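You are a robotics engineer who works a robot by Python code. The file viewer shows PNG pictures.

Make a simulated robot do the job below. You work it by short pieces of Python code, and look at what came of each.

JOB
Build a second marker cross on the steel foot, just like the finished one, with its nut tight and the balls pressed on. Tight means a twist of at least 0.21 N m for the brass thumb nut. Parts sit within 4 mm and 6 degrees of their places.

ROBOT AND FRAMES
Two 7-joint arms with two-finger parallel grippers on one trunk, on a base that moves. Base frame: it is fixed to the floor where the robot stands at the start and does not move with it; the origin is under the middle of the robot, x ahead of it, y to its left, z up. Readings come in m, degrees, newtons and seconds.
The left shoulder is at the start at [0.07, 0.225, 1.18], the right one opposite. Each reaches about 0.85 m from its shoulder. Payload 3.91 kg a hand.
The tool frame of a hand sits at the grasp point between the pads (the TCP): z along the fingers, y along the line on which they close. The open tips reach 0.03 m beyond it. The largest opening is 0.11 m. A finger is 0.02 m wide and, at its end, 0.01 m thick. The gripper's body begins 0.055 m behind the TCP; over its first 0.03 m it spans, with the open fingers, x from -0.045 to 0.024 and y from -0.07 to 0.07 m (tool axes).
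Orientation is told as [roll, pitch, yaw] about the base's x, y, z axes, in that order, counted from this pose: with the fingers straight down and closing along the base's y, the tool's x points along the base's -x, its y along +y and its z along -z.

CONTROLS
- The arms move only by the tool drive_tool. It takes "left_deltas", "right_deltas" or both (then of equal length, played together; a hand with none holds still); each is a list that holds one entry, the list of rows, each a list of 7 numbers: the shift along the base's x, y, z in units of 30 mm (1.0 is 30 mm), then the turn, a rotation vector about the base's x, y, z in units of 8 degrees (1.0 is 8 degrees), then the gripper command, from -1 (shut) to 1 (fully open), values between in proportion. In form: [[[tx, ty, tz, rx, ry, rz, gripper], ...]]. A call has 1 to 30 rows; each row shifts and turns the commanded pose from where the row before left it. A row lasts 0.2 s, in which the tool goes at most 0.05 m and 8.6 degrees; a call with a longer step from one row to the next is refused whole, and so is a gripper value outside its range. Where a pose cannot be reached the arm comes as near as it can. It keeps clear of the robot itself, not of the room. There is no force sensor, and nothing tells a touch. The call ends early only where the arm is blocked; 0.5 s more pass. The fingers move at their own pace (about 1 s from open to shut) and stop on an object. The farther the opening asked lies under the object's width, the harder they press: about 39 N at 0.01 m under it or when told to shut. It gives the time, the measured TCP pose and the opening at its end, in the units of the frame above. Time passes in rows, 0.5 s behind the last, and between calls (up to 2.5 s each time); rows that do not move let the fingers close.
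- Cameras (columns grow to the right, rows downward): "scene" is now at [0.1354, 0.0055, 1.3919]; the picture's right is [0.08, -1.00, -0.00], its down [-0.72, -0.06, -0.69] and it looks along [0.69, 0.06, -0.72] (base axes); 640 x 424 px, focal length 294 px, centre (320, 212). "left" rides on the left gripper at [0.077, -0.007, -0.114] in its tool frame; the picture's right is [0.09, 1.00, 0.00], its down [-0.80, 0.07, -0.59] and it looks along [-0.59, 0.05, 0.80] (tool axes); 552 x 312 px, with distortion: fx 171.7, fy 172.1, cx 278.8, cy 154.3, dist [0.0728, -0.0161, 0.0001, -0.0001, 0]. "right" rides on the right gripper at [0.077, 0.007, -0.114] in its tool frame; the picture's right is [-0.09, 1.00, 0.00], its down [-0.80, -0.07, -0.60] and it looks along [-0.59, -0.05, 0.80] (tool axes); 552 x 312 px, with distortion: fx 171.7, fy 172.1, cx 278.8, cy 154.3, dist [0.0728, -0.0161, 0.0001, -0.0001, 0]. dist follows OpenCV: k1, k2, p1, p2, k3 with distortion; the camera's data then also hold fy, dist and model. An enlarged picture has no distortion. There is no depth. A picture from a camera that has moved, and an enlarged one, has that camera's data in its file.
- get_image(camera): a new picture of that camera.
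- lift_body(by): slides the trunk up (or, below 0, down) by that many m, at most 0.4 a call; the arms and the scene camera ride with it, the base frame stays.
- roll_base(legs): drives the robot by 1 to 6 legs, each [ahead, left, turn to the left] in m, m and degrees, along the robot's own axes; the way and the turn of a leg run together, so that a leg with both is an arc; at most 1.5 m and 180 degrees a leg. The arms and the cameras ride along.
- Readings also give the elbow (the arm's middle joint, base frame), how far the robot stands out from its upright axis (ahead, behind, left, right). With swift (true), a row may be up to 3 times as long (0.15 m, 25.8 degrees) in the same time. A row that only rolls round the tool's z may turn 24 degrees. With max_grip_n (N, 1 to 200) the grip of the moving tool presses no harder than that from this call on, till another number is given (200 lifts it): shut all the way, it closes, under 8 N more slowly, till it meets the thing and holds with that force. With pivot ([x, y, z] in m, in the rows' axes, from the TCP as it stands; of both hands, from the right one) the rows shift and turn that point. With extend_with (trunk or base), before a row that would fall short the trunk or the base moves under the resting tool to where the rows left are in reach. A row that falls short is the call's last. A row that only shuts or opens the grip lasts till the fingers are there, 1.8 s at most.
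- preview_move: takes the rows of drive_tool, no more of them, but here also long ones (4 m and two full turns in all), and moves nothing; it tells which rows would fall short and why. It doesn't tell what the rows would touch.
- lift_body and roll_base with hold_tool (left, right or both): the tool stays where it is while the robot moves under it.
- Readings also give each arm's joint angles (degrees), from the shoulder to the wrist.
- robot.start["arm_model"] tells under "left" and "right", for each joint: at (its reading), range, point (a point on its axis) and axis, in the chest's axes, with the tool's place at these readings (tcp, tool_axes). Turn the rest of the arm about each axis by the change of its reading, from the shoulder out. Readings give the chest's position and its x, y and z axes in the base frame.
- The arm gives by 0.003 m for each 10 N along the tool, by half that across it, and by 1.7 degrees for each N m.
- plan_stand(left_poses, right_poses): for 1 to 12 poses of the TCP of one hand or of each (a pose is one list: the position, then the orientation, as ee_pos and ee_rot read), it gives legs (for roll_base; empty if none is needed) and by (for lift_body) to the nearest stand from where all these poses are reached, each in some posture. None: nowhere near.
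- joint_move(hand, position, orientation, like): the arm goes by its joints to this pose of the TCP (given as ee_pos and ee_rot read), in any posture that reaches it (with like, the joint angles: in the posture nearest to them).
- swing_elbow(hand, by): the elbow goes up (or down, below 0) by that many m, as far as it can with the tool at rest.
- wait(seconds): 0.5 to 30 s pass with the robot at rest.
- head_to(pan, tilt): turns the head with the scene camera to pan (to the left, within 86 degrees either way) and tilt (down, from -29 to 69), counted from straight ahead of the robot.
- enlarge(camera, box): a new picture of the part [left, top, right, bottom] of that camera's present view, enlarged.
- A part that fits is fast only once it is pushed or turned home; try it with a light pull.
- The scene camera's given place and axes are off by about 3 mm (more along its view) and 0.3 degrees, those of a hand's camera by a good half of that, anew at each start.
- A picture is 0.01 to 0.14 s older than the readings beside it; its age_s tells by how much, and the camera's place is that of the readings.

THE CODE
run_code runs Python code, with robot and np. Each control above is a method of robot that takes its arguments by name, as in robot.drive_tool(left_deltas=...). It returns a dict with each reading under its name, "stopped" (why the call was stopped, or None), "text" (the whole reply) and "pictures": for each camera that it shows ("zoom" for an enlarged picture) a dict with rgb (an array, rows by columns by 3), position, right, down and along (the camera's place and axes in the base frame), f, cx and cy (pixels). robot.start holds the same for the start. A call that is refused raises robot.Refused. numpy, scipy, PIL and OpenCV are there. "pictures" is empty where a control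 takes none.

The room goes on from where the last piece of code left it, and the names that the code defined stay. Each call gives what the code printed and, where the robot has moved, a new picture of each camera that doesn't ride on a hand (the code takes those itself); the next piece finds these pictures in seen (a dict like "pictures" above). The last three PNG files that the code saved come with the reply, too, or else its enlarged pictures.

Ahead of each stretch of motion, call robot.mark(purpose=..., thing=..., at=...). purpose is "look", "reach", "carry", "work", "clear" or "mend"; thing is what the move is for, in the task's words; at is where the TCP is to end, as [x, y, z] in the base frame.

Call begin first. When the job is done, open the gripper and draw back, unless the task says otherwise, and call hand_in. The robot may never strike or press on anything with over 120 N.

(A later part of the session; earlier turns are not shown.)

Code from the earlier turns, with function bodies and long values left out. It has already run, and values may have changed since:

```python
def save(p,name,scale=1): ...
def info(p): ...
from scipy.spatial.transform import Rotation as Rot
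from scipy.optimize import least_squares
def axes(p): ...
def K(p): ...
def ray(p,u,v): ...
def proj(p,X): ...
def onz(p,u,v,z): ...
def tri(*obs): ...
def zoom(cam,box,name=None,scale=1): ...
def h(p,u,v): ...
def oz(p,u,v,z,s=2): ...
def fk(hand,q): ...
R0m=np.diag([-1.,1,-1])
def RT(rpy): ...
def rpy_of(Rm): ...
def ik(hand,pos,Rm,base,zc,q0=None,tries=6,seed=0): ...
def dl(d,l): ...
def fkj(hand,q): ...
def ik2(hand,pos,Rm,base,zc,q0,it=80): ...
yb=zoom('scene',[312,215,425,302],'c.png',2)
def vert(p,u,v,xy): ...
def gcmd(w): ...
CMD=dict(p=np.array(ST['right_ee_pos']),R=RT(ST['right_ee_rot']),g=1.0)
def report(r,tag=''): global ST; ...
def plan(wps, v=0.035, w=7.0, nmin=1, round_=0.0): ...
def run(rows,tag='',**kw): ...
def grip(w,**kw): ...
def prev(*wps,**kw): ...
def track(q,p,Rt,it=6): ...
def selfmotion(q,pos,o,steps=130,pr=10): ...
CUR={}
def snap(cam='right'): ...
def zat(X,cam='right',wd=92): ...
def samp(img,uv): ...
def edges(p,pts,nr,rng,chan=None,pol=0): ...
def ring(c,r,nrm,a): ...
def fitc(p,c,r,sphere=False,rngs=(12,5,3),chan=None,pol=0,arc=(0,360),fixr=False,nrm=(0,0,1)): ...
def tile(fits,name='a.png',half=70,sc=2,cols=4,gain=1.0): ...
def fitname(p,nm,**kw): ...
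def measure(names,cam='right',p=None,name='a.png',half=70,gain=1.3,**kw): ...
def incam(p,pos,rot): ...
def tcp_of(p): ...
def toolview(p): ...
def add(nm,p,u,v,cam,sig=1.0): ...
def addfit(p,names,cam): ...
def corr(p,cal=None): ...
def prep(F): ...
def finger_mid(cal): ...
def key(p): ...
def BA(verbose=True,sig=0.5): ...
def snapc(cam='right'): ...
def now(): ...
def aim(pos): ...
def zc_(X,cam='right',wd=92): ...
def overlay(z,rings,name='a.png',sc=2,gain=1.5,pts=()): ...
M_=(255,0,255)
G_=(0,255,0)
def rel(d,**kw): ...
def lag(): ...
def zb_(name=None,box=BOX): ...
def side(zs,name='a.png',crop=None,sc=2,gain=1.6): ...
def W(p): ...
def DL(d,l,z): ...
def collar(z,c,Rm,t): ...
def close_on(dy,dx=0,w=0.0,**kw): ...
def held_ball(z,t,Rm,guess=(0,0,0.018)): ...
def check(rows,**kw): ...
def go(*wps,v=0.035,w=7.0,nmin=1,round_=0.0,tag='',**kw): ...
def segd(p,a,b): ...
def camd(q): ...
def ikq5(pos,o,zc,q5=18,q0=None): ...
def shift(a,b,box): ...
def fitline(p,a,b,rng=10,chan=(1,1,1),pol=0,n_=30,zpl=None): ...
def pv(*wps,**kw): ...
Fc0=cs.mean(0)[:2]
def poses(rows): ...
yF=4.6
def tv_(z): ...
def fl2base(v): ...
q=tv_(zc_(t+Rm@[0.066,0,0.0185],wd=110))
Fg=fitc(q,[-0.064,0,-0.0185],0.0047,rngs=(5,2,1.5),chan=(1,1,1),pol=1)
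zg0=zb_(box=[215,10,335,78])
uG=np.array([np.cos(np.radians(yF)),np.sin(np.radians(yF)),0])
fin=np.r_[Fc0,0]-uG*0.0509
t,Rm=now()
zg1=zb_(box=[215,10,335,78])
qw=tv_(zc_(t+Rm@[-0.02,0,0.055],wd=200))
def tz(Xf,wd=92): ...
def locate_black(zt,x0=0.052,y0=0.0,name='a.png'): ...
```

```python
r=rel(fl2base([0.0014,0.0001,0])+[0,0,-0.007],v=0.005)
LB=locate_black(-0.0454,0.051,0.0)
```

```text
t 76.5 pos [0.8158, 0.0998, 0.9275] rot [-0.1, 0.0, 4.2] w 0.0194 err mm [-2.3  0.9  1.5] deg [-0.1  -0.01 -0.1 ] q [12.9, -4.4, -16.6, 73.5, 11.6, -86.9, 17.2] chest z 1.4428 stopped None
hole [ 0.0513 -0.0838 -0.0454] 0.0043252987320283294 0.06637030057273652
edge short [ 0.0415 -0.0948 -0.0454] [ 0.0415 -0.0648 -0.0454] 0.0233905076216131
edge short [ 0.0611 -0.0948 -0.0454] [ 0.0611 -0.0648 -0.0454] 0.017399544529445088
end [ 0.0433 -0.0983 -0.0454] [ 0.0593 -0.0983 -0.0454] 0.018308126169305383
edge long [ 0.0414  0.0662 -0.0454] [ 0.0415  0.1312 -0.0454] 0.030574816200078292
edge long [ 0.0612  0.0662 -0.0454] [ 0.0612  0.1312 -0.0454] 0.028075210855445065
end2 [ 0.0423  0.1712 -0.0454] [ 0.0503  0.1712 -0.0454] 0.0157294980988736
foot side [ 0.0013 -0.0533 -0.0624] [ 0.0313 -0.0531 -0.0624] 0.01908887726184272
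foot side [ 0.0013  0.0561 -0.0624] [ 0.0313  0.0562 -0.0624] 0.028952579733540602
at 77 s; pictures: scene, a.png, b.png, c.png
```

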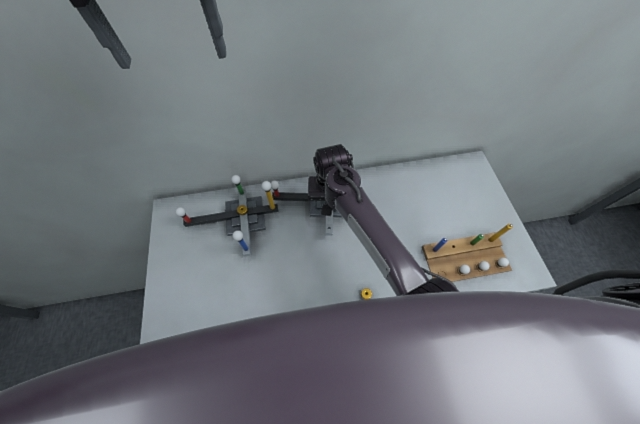

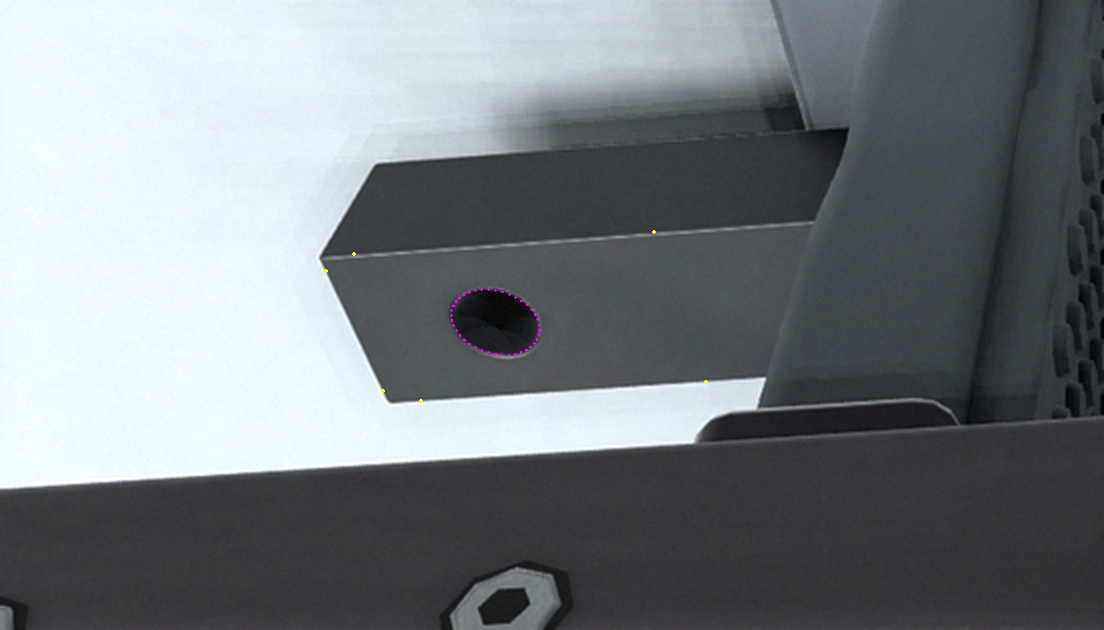

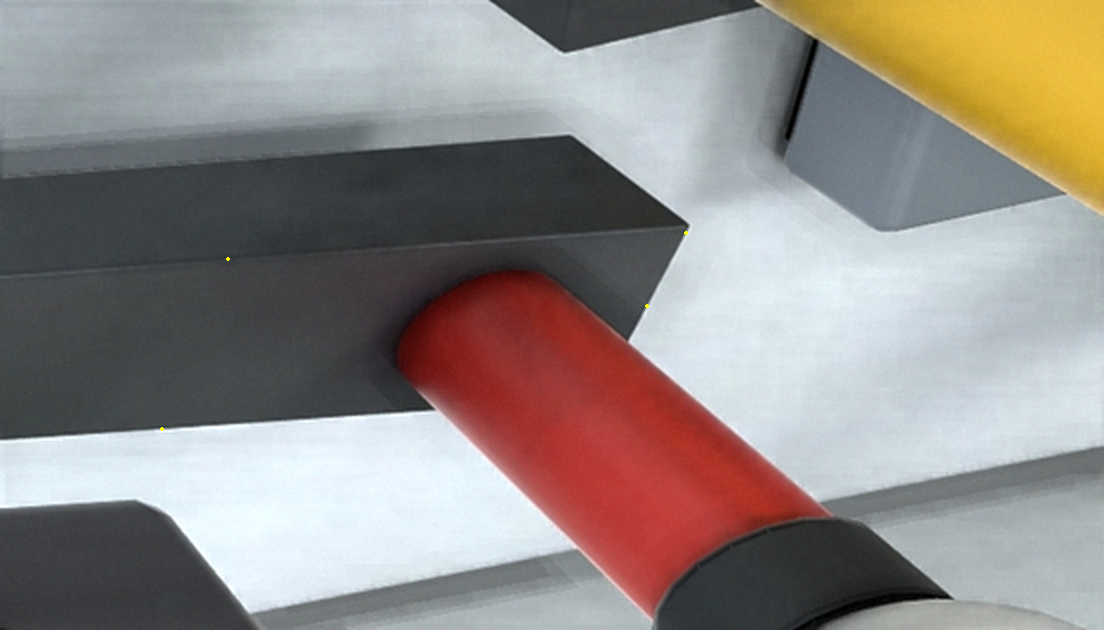

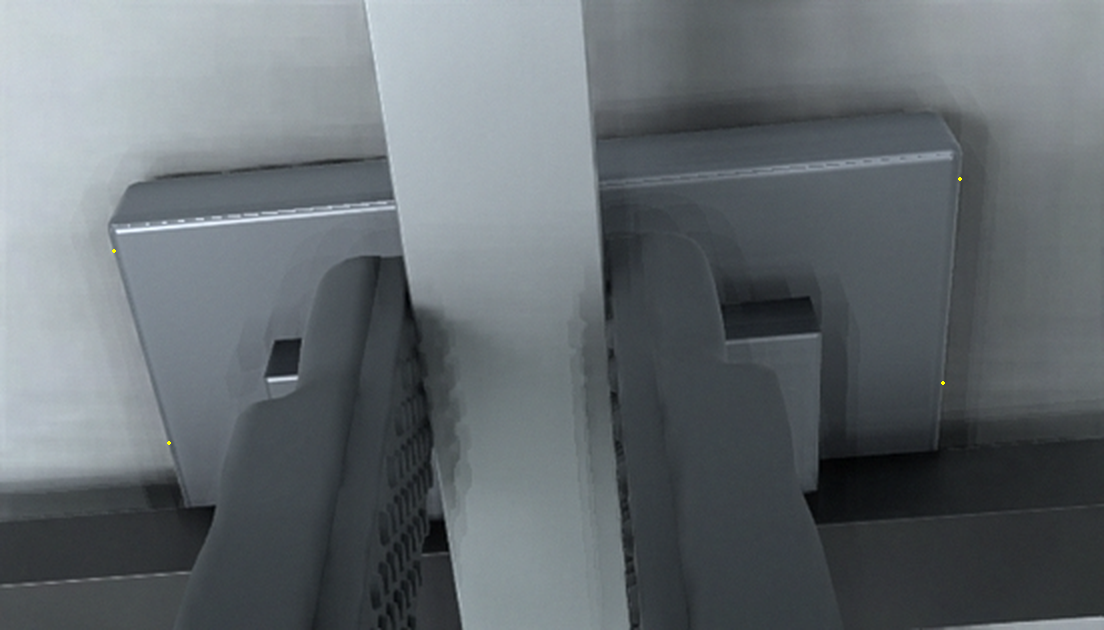

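```python
d=fl2base([0.0002,0.001,0]);l0=lag()
r=go((CMD['p']+d+[0,0,-0.004],),(CMD['p']+d+[0,0,-0.016],),v=0.005);l1=lag();print(l0,l1)
zg1=zb_(box=[215,10,335,78]);q=tv_(corr(zg1)) if False else tv_(zg1)
Fg=fitc(q,[-0.0642,-0.0005,-0.0185],0.0046,rngs=(3,2,1.5));print('end hole in hand',Fg['c'],Fg['r'],Fg['mad'])
if l1[2]<2.5:
    r=rel([0,0,-0.0125],v=0.005);print(lag())
snap();overlay(tz([0.02,0,-0.03],wd=260),[],gain=1.6)
```

```text
t 77.8 pos [0.8166, 0.0993, 0.9111] rot [-0.1, 0.0, 4.2] w 0.0194 err mm [-1.7 -0.7  1.1] deg [-0.1  -0.01 -0.1 ] q [13.4, -5.0, -16.1, 70.2, 11.3, -84.1, 17.2] chest z 1.4428 stopped None
[-3.0759  0.8946  0.865 ] [-2.3485  0.8919  0.4997]
end hole in hand [-0.0641 -0.0006 -0.0185] 0.004589702461261343 0.032591313282893886
 t 78.9 pos [0.8162, 0.0993, 0.9014] rot [-0.1, -0.1, 4.2] w 0.0194 err mm [-2.1 -0.7  3.9] deg [-0.09 -0.11 -0.1 ] q [13.9, -5.3, -15.6, 67.9, 11.0, -82.4, 17.1] chest z 1.4435 stopped None
[-2.877   0.308   2.8804]
at 79 s; pictures: scene, a.png
```

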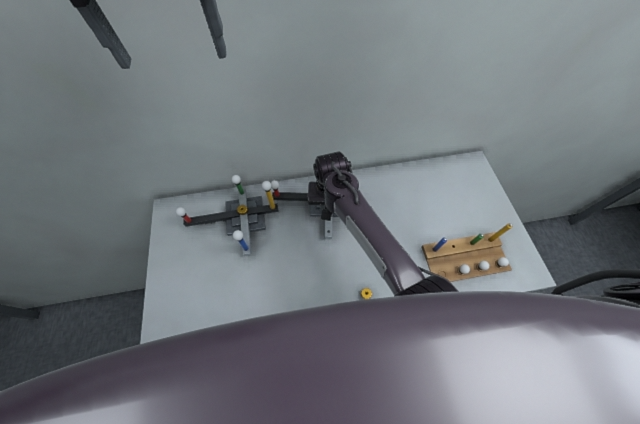

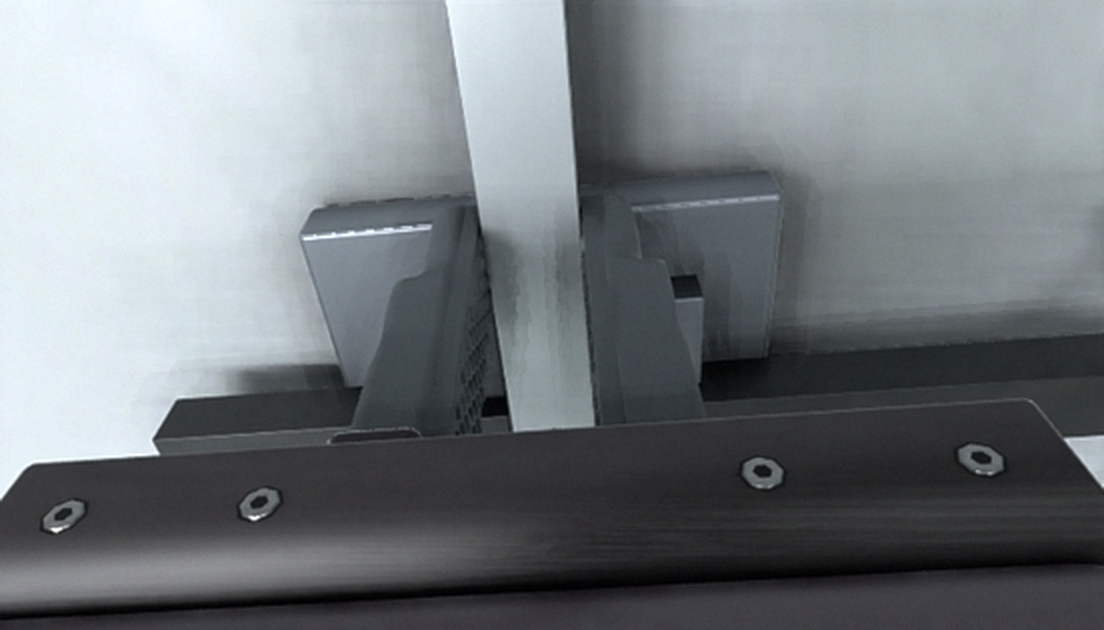

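```python
yb['cam']='scene';ybc=corr(yb)
def fitpoly(p,c,ap,ph,N=10,rngs=(8,3,2),chan=(1,0.5,-1.5),pol=-1,use=None):
    c=np.array(c,float)
    for rng in rngs:
        P=[];NR=[]
        for k in range(N):
            if use is not None and k not in use: continue
            a=np.radians(ph+360/N*k);nn=np.array([np.cos(a),np.sin(a),0]);tt=np.array([-nn[1],nn[0],0])
            for s in np.linspace(-.7,.7,6):
                X=c+nn*ap+tt*s*ap*np.tan(np.pi/N);tg=proj(p,X+tt*1e-4)-proj(p,X);nr=np.array([tg[1],-tg[0]]);nr*=np.sign(nr@(proj(p,X+nn*1e-4)-proj(p,X)))/np.linalg.norm(nr);P.append(proj(p,X));NR.append(nr)
        E,g,ok=edges(p,np.array(P),np.array(NR),rng,chan,pol)
        Q=np.array([onz(p,*e,c[2])-c for e in E[ok]])[:,:2]*1000
        def f(x):
            d=Q-x[:2];a=np.radians(x[3]+360/N*np.arange(N));return (d@np.array([np.cos(a),np.sin(a)])).max(1)-x[2]
        s=least_squares(f,[0,0,ap*1000,ph],loss='cauchy',f_scale=0.1);c=c+np.r_[s.x[:2],0]/1000;ap=s.x[2]/1000;ph=s.x[3]
    return c,ap,ph,float(np.median(np.abs(s.fun)))
cn=onz(ybc,646/2,728/2,0.8665)
an=[np.degrees(np.arctan2(*(onz(ybc,u_/2,v_/2,0.8665)-cn)[[1,0]])) for u_,v_ in [(624,676),(660,675),(690,695),(701,730),(692,762),(664,782),(629,781),(600,762),(591,729),(598,695)]]
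print(np.round(np.mod(np.array(an)+18,36),1));print(fitpoly(ybc,cn,0.015,np.mean(np.mod(np.array(an)+18,36)),rngs=(4,2,2)))
robot.mark(purpose='clear',thing='grey bar',at=[0.80,0.10,0.94])
r=run([[0,0,0.0025/0.03,0,0,0,CMD['g']],[0,0,0,0,0,0,gcmd(0.048)]])
snap();overlay(tz([0.02,0,-0.03],wd=260),[],gain=1.6)
pv((CMD['p']+[0,0,0.036],),(W([0.62,-0.005,0.93]),[0,0,112]),(W([0.5975,-0.018,0.91]),),v=0.04,w=8,round_=0.6)
```

```text
[7.3 5.1 5.2 4.  4.2 2.6 2.2 4.8 7.1 6.3]
(array([ 0.5964, -0.0178,  0.8665]), np.float64(0.013120750078043659), np.float64(5.8576225593423645), 0.021403932324978392)
 t 79.8 pos [0.8166, 0.0992, 0.8986] rot [-0.1, 0.0, 4.2] w 0.0483 err mm [-1.7 -0.8 -1.4] deg [-0.1  -0.01 -0.1 ] q [13.8, -5.3, -15.6, 68.0, 11.0, -82.4, 17.0] chest z 1.4422 stopped None
17 every row is in reach
at 80 s; pictures: scene, a.png
```

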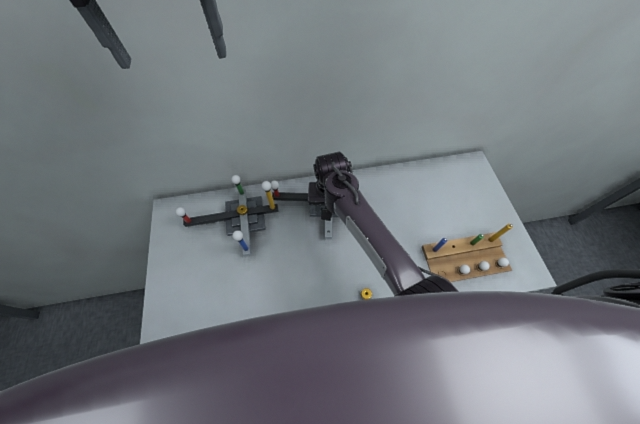

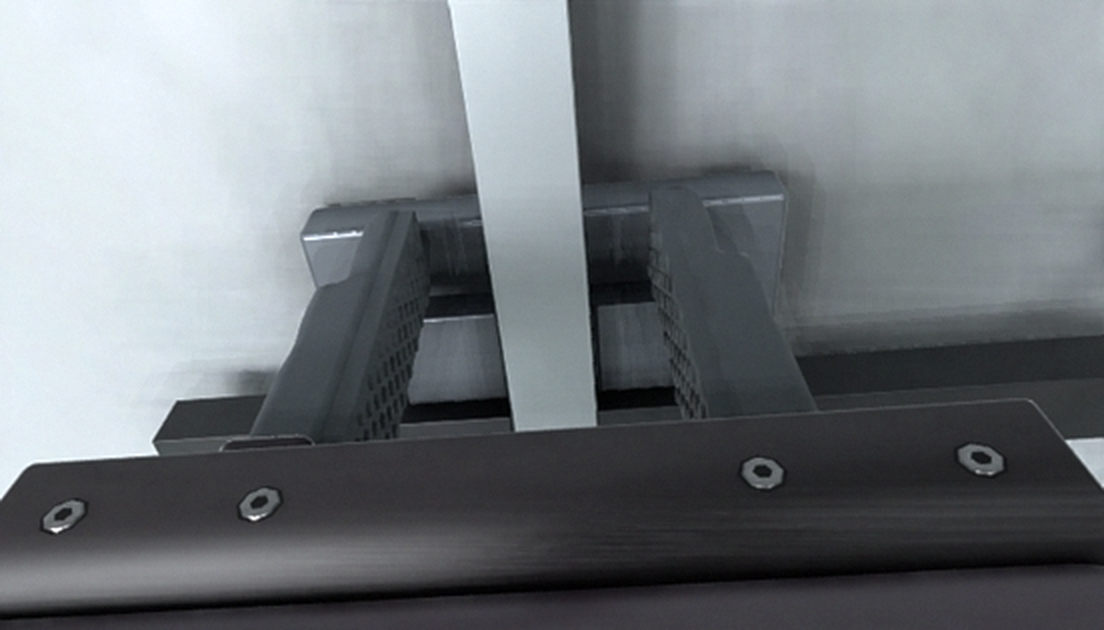

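```python
robot.mark(purpose='reach',thing='brass thumb nut',at=[0.5968,-0.018,0.883])
r=go((CMD['p']+[0,0,0.036],),(W([0.62,-0.005,0.93]),[0,0,95.5],0.044),(W([0.5985,-0.017,0.905]),),v=0.04,w=8,round_=0.6)
t,Rm=now();print(t,rpy_of(Rm))
q=tz([0,0,-0.04]);zN=-(0.9055-0.8658)
Fn=fitc(q,[0,0,zN],0.0044,chan=(1,1,0),pol=1,rngs=(22,5,2));print(Fn['c'],Fn['r'],Fn['mad'])
cN=fitpoly(q,Fn['c'],0.0131,18,use=[0,1,2,6,7,8,9]);print(cN)
def polypts(c,ap,ph,N=10): return [np.array(c)+ap/np.cos(np.pi/N)*np.array([np.cos(a),np.sin(a),0]) for a in np.radians(ph+180/N+360/N*np.arange(N))]
overlay(q,[(Fn['c'],Fn['r'],M_)],pts=polypts(*cN[:3]),gain=1.0)
snap('scene');zsc=zc_(np.r_[Fc0,0.885],'scene');save(zsc,'b.png',2)
```

```text
t 83.4 pos [0.597, -0.0204, 0.9057] rot [0.1, -0.2, 95.4] w 0.0445 err mm [-1.5 -0.9  1.7] deg [ 0.19  0.12 -0.1 ] q [-29.7, 13.7, -12.5, 112.1, -29.1, -78.5, -33.3] chest z 1.4426 stopped None
[ 0.5952 -0.0217  0.9057] [ 0.0262 -0.2359 95.3837]
[ 0.0024 -0.0002 -0.0397] 0.004827495618613328 0.06856733206736276
(array([ 0.0026, -0.0004, -0.0397]), np.float64(0.01331587112682748), np.float64(18.057961913828613), 0.04018491660925161)
at 83 s; pictures: scene, a.png, b.png
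```

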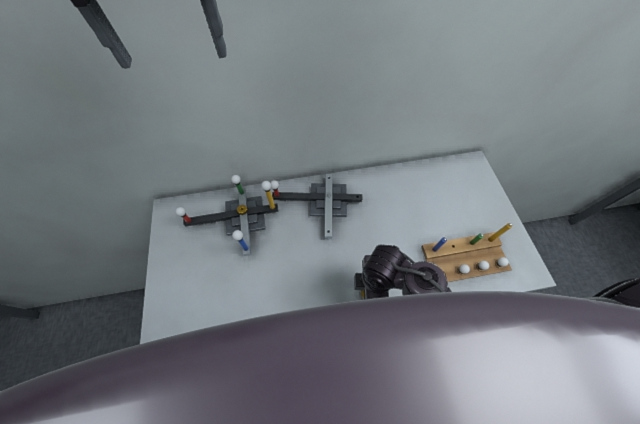

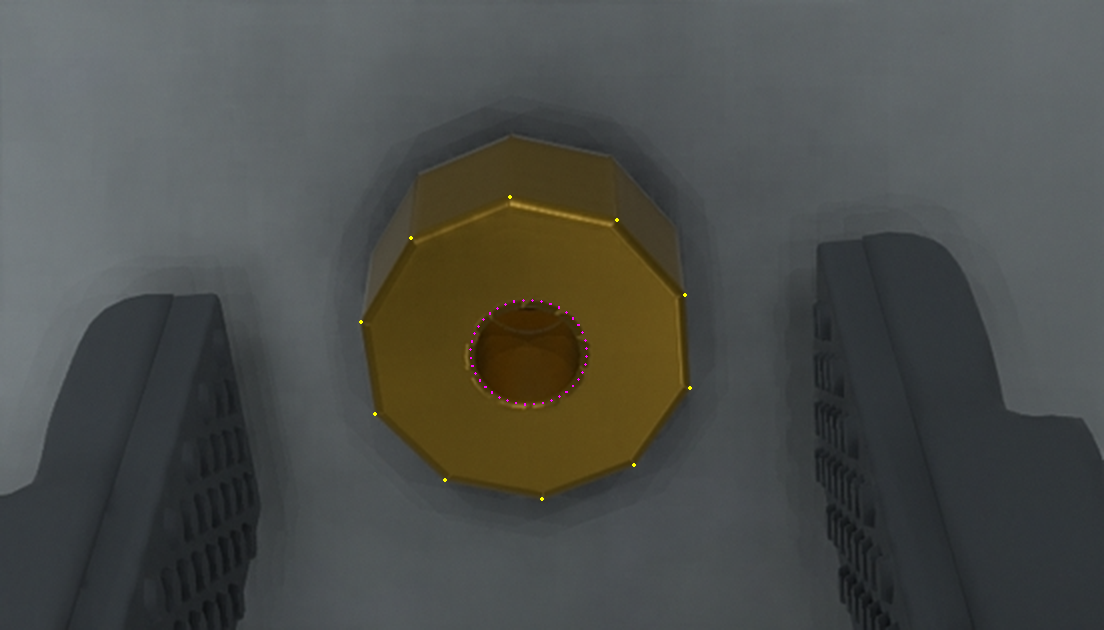

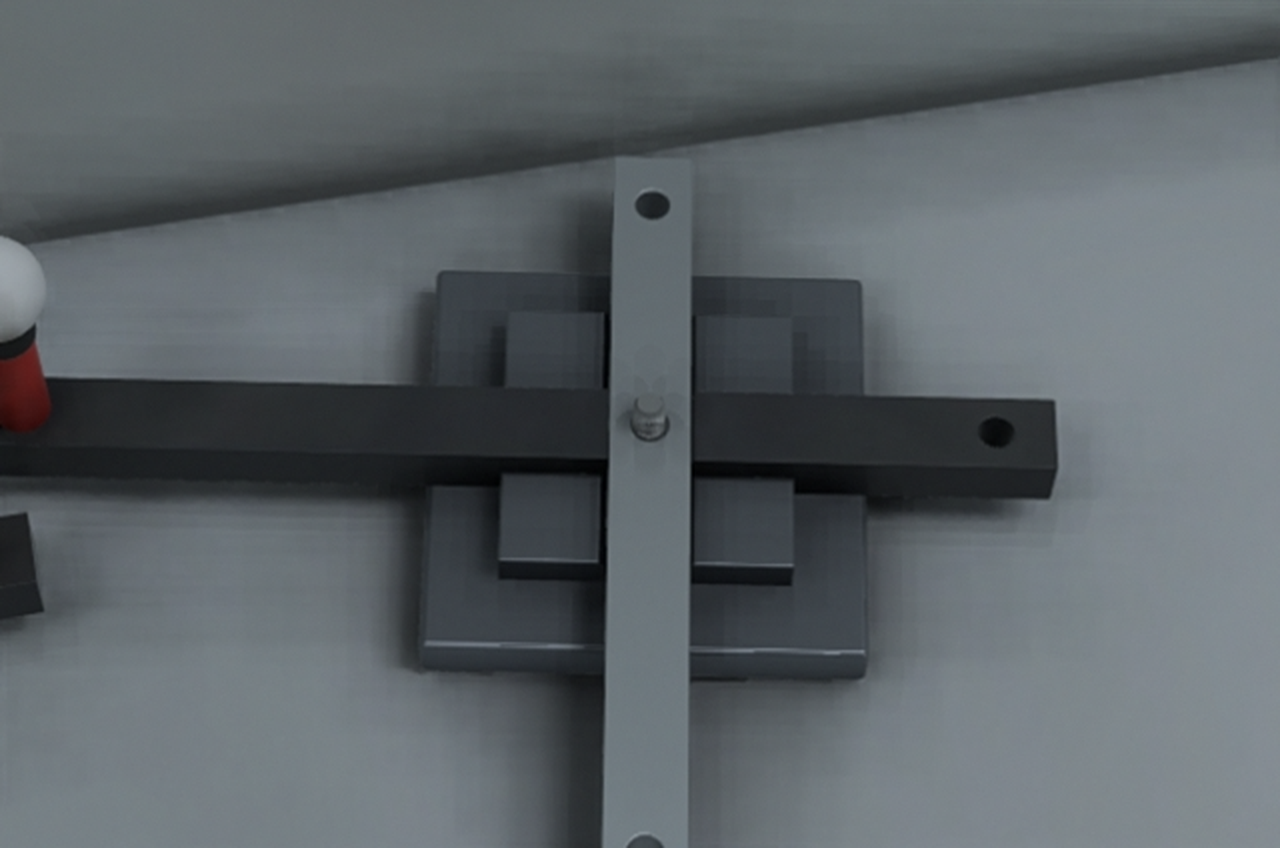

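```python
r=rel(fl2base([0.0026,-0.0004,0])+[0,0,-0.0227],v=0.012)
def nut_in_hand(z0=-0.017,c0=(0,0),ph=18,use=(0,1,2,6,7,8,9),name='a.png',rngs=(8,3,2)):
    snap();q=tz([c0[0],c0[1],z0-0.008])
    c,ap,ph,m=fitpoly(q,[c0[0],c0[1],z0],0.0133,ph,use=use,rngs=rngs)
    o=np.array(q['position']);c2=o+(c-o)*0.013315/ap
    Fn=fitc(q,c,0.0047,rngs=(5,3,2))
    print('nut',c.round(4),'ap',round(ap*1000,2),'ph',round(ph,1),'mad',round(m,2),'scaled',c2.round(4),'hole',Fn['c'].round(4),round(Fn['r']*1000,2))
    overlay(q,[(Fn['c'],Fn['r'],M_)],pts=polypts(c,ap,ph),gain=1.3,name=name);return c,ph,q
c,ph,q=nut_in_hand(name='b.png')
d=fl2base([c[0],c[1],0])
if np.linalg.norm(d)<0.002:
    r=run([[*(d/0.03),0,0,0,CMD['g']],[0,0,0,0,0,0,-1]],'close')
    c,ph,q=nut_in_hand(use=(0,1,8,9))
```

```text
t 85.2 pos [0.5969, -0.0174, 0.8821] rot [0.0, -0.2, 95.4] w 0.0445 err mm [-1.7 -0.5  0.8] deg [ 0.2   0.02 -0.1 ] q [-27.3, 16.4, -16.3, 107.5, -26.3, -74.9, -31.9] chest z 1.4426 stopped None
nut [-0.0004 -0.0007 -0.017 ] ap 13.39 ph 18.4 mad 0.03 scaled [-0.0008 -0.0007 -0.0163] hole [-0.0004 -0.0003 -0.017 ] 4.78
close t 86.3 pos [0.5961, -0.0173, 0.8823] rot [0.4, -0.1, 95.4] w 0.0251 err mm [-3.3 -0.1  1. ] deg [ 0.06  0.41 -0.1 ] q [-27.2, 15.9, -15.8, 107.4, -26.8, -75.2, -32.2] chest z 1.4426 stopped None
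nut [-0.0001 -0.0002 -0.017 ] ap 13.44 ph 14.0 mad 0.0 scaled [-0.0009 -0.0001 -0.0157] hole [-0.0003  0.     -0.017 ] 4.82
at 86 s; pictures: scene, b.png, a.png
```

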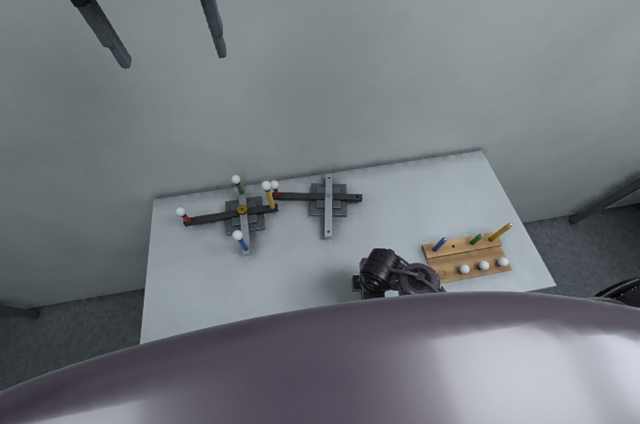

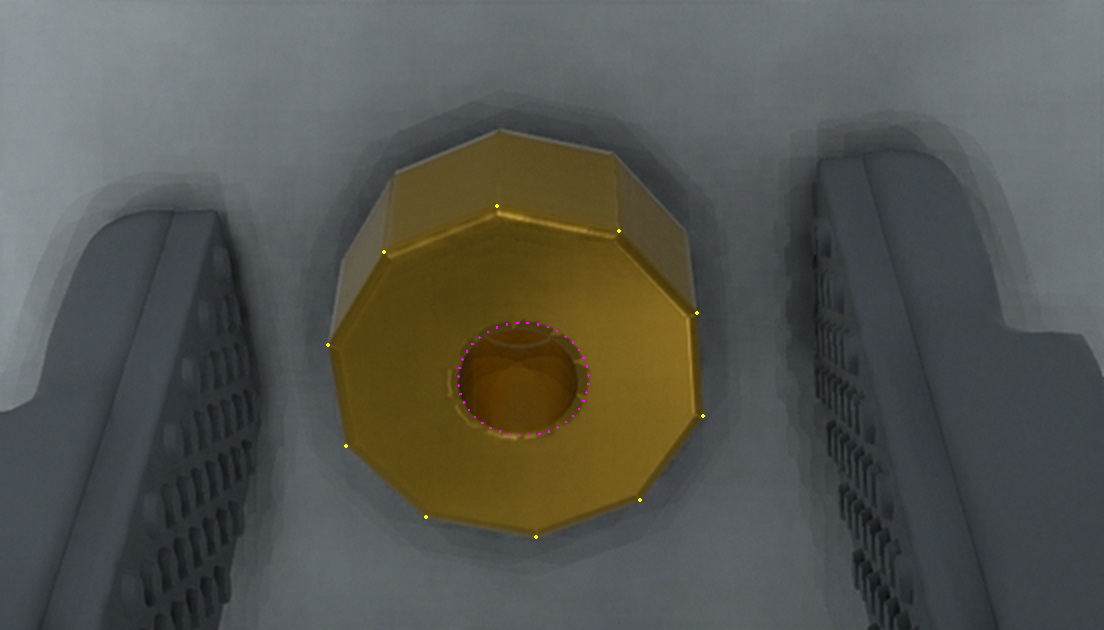

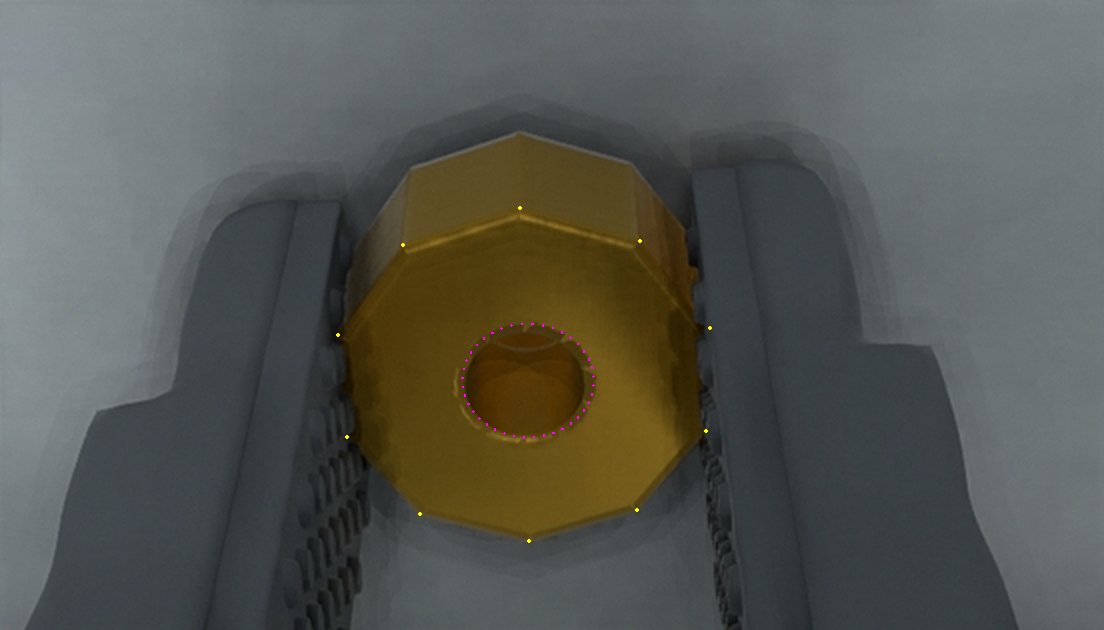

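```python
NUT=np.array([-0.0005,-0.0002,-0.0165])
robot.mark(purpose='carry',thing='brass thumb nut',at=[Fc0[0],Fc0[1],0.92])
Rlev=RT([0,0,140])
r=go((CMD['p']+[0,0,0.035],),(W([0.80,0.075,0.962]),Rlev),(W([Fc0[0]+0.002,Fc0[1],0.962]),),v=0.04,w=8,round_=0.6);print(r['text'])
t,Rm=now();print(t,rpy_of(Rm))
q=tz([0,0,-0.06],wd=120);overlay(q,[([0,0,-0.072],0.003,G_)],gain=1.5)
save(CUR['right'],'b.png',2)
```

```text
t 88.8 pos [0.8667, 0.1011, 0.9602] rot [0.0, -0.1, 139.8] w 0.025 err mm [-2.8 -1.7 -0.8] deg [ 0.06  0.08 -0.2 ] q [26.7, -2.0, -7.5, 61.8, -44.4, -87.7, -72.0] chest z 1.4434 stopped None
time_s: 88.8
left_ee_pos: [0.7532, 0.3082, 1.418]
left_ee_rot: [0.1, 0.1, 16.0]
left_gripper_width: 0.1102
left_joint angles: [141.3, 17.3, -121.7, 85.1, -84.1, 48.7, 146.3]
left_elbow: [0.4728, 0.4167, 1.6659]
right_ee_pos: [0.8667, 0.1011, 0.9602]
right_ee_rot: [0.0, -0.1, 139.8]
right_gripper_width: 0.025
right_joint angles: [26.7, -2.0, -7.5, 61.8, -44.4, -87.7, -72.0]
right_elbow: [0.5745, -0.0829, 1.1868]
right joints allow a turn about the tool's z of: [180.0, -200.0]
trunk travel left (down, up): [-0.938, 0.002]
robot x, y, heading: [0.3008, 0.0607, 15.9]
stands out: [0.615, 0.265, 0.376, 0.282]
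chest position: [0.3072, 0.063, 1.4434]
chest axes: [[0.9619, 0.2733, -0.0046], [-0.2733, 0.9619, -0.0001], [0.0044, 0.0014, 1.0]]
head pan, tilt: [-10.0, 62.0]
[0.8667 0.1003 0.9617] [ -0.0343  -0.1731 139.8935]
at 89 s; pictures: scene, a.png, b.png
```

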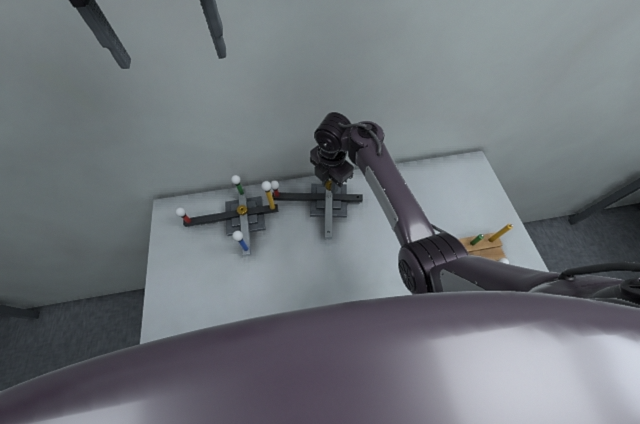

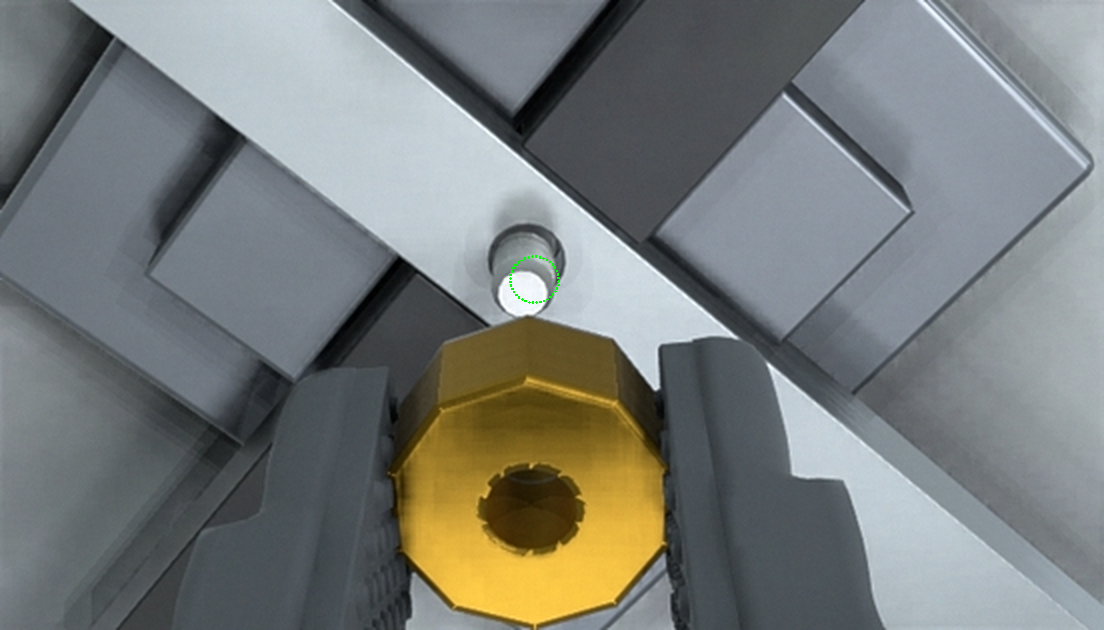

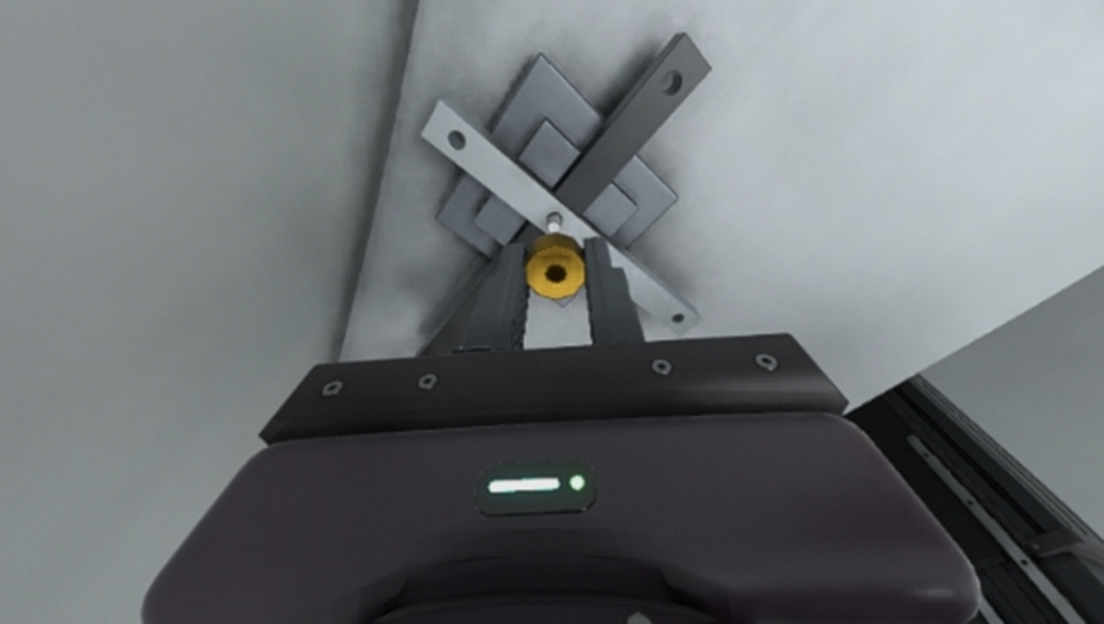

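```python
HL=dict(gS=(0.065,0),gL=(-0.115,0),bS=(0,-0.085))
def rz(a): return Rot.from_euler('z',a,degrees=True).as_matrix()
def visible(q0,X):
    u,v=proj(q0,X);return 12<u<540 and 12<v<168-(u-278)*0.05 and not (230<u<325 and v>112)
def cross_pose(c0,yaw0,names=('gS','gL','bS'),name='c.png',rngs=(14,4,2),Rt=np.eye(3)):
    # pose of the cross (centre of its top face, yaw) in the upright tool frame
    snap();q0=tv_(dict(CUR['right'],cam='right'));Fs=[];c0=np.array(c0,float)
    for nm in names:
        X=c0+Rt@rz(yaw0)@np.r_[HL[nm],0]
        if not visible(q0,X): continue
        q=tz(X);F=fitc(q,X,0.0046,chan=(1,1,1),pol=1,rngs=rngs,nrm=Rt[:,2]);F=fitc(q,F['c'],0.0046,chan=(1,1,1),pol=1,rngs=(2,1.5),nrm=Rt[:,2]);F['nm']=nm;Fs.append(F)
    def f(x):
        out=[]
        for F in Fs:
            o,d=ray(F['p'],*F['uv']);e=x[:3]/1000+Rt@rz(x[3])@np.r_[HL[F['nm']],0]-o;out+=list((e-d*(e@d))*1000/0.15)
        return np.r_[out,(x[2]-c0[2]*1000)/2,(x[3]-yaw0)/2]
    s=least_squares(f,np.r_[c0*1000,yaw0])
    print('cross',(s.x[:3]).round(2),'yaw',round(s.x[3],2),'res',round(float(np.abs(s.fun).max()*0.15),2),[(F['nm'],round(F['r']*1000,2),round(F['mad'],2)) for F in Fs])
    if name and Fs: tile(Fs,name,half=70,gain=1.5)
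    return s.x[:3]/1000,s.x[3]
cc,cy=cross_pose([0.001,-0.001,-0.080],4.6-139.85)
q=tz([0,0,-0.07]);Fs_=fitc(q,cc+[0,0,0.008],0.003,chan=(1,1,1),pol=-1,rngs=(8,3,2));print('stud',Fs_['c'],Fs_['r'],Fs_['mad'])
Fh=fitc(q,cc,0.0048,chan=(1,1,1),pol=1,rngs=(4,2,2),arc=(90,270),fixr=True);print('mid hole',Fh['c'],Fh['mad'])
overlay(q,[(Fs_['c'],Fs_['r'],G_),(Fh['c'],Fh['r'],M_)],gain=1.0,sc=2,name='b.png')
c,ph,_=nut_in_hand(z0=-0.0165,ph=14,use=(0,1,8,9))
```

```text
cross [  0.84  -0.98 -80.42] yaw -135.19 res 0.15 [('gS', np.float64(4.52), 0.07), ('gL', np.float64(4.49), 0.06), ('bS', np.float64(4.72), 0.03)]
stud [ 0.0019 -0.0016 -0.0724] 0.003000887036919874 0.0026381091690104164
mid hole [ 0.0007 -0.0011 -0.0804] 0.05169541241908515
nut [-0.0001 -0.0002 -0.0165] ap 12.58 ph 14.0 mad 0.0 scaled [ 0.0045 -0.0007 -0.0242] hole [-0.0003 -0.0002 -0.0165] 5.09
at 89 s; pictures: c.png, b.png, a.png
```

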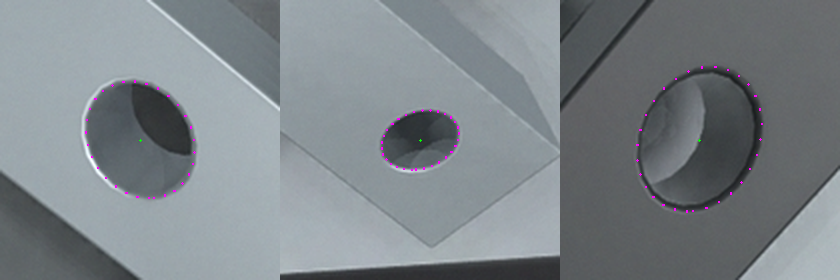

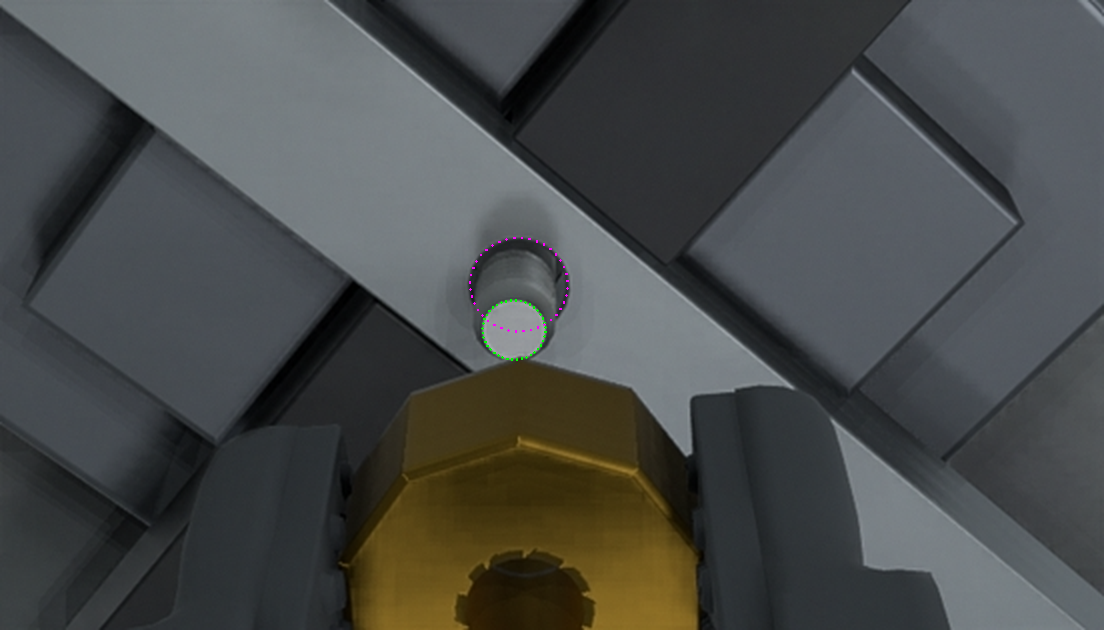

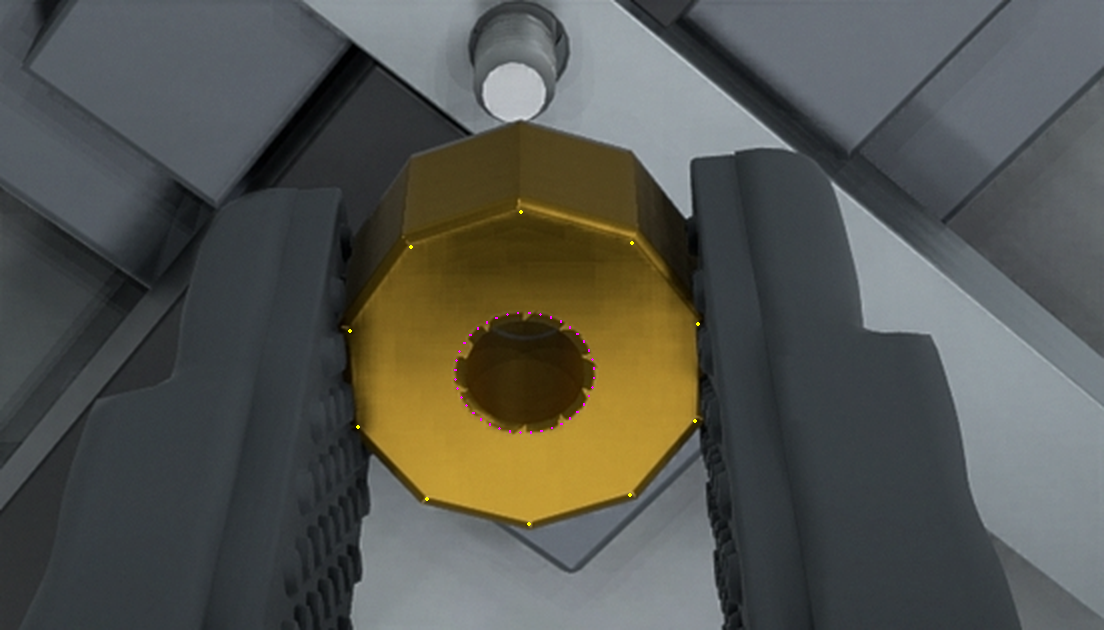

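```python
NUT=np.array([-0.0003,-0.0002,-0.0165]);SO=rz(-cy)@np.array([0.0005,-0.0005,0])
r=rel(fl2base([0.0016,-0.0013,0])+[0,0,-0.035],v=0.015)
cc,cy=cross_pose([-0.0008,0.0003,-0.0454],cy)
print('stud minus nut mm',((cc+rz(cy)@SO-NUT)*1000).round(2))
overlay(tz([0,0,-0.03],wd=120),[],gain=1.3)
```

```text
t 90.0 pos [0.8675, 0.1035, 0.9264] rot [0.0, -0.1, 139.8] w 0.025 err mm [-1.6 -1.3  0.4] deg [ 0.06  0.08 -0.2 ] q [27.8, -0.2, -12.8, 55.4, -37.8, -80.4, -75.1] chest z 1.4434 stopped None
cross [  0.01   0.82 -44.5 ] yaw -135.13 res 0.07 [('gS', np.float64(4.53), 0.07), ('bS', np.float64(4.77), 0.02)]
stud minus nut mm [  0.81   0.52 -28.  ]
at 90 s; pictures: scene, c.png, a.png
```

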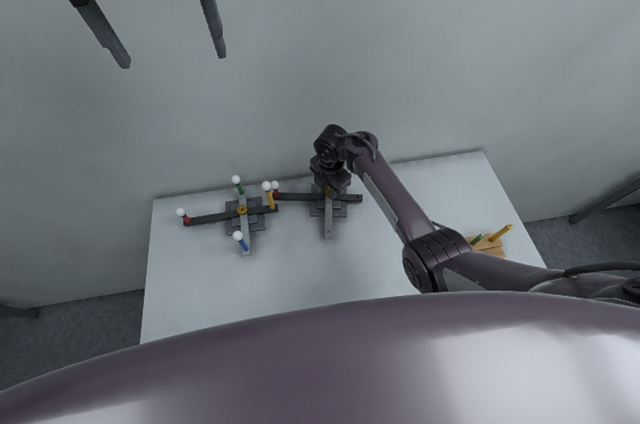

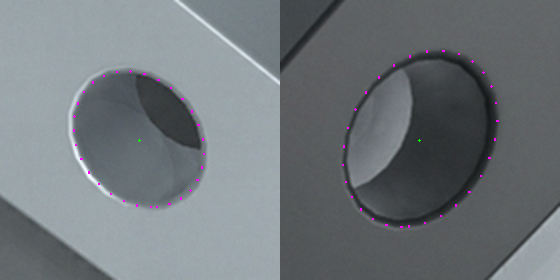

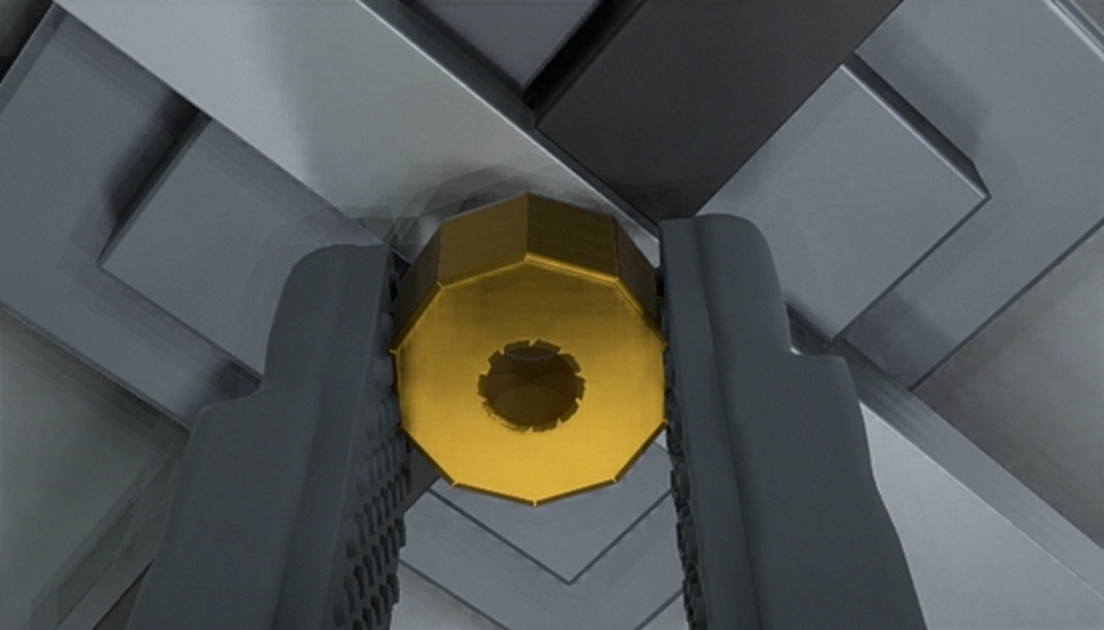

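```python
robot.mark(purpose='work',thing='brass thumb nut',at=[Fc0[0],Fc0[1],0.915])
d=fl2base([0.0007,0.0005,0]);zc0_=CMD['p'][2];cz0=cc[2]
r=go((CMD['p']+d+[0,0,-0.0015],),(CMD['p']+d+[0,0,-0.008],),v=0.003)
def nut_state(guess_z,dyaw=0):
    global cc,cy
    cc,cy=cross_pose([cc[0],cc[1],guess_z],cy+dyaw)
    print('stud minus nut mm',((cc+rz(cy)@SO-NUT)*1000)[:2].round(2),'gap under nut mm',round((-cc[2]-0.0325)*1000,2),'push mm',round(((cz0+(zc0_-CMD['p'][2]))-cc[2])*1000,2))
nut_state(-0.038)
overlay(tz([0,0,-0.03],wd=120),[],gain=1.3)
snap('scene');save(zc_(np.r_[Fc0,0.895],'scene'),'b.png',2)
```

```text
t 91.2 pos [0.8663, 0.1042, 0.9194] rot [0.1, -0.1, 139.7] w 0.025 err mm [-1.9 -0.7  1.4] deg [-0.01  0.14 -0.3 ] q [28.3, 0.1, -13.8, 53.6, -37.0, -79.0, -75.3] chest z 1.4427 stopped None
cross [ -1.     0.43 -37.37] yaw -135.14 res 0.05 [('gS', np.float64(4.47), 0.04), ('bS', np.float64(4.75), 0.02)]
stud minus nut mm [-0.2   0.13] gap under nut mm 4.87 push mm 0.87
at 91 s; pictures: scene, c.png, a.png, b.png
```

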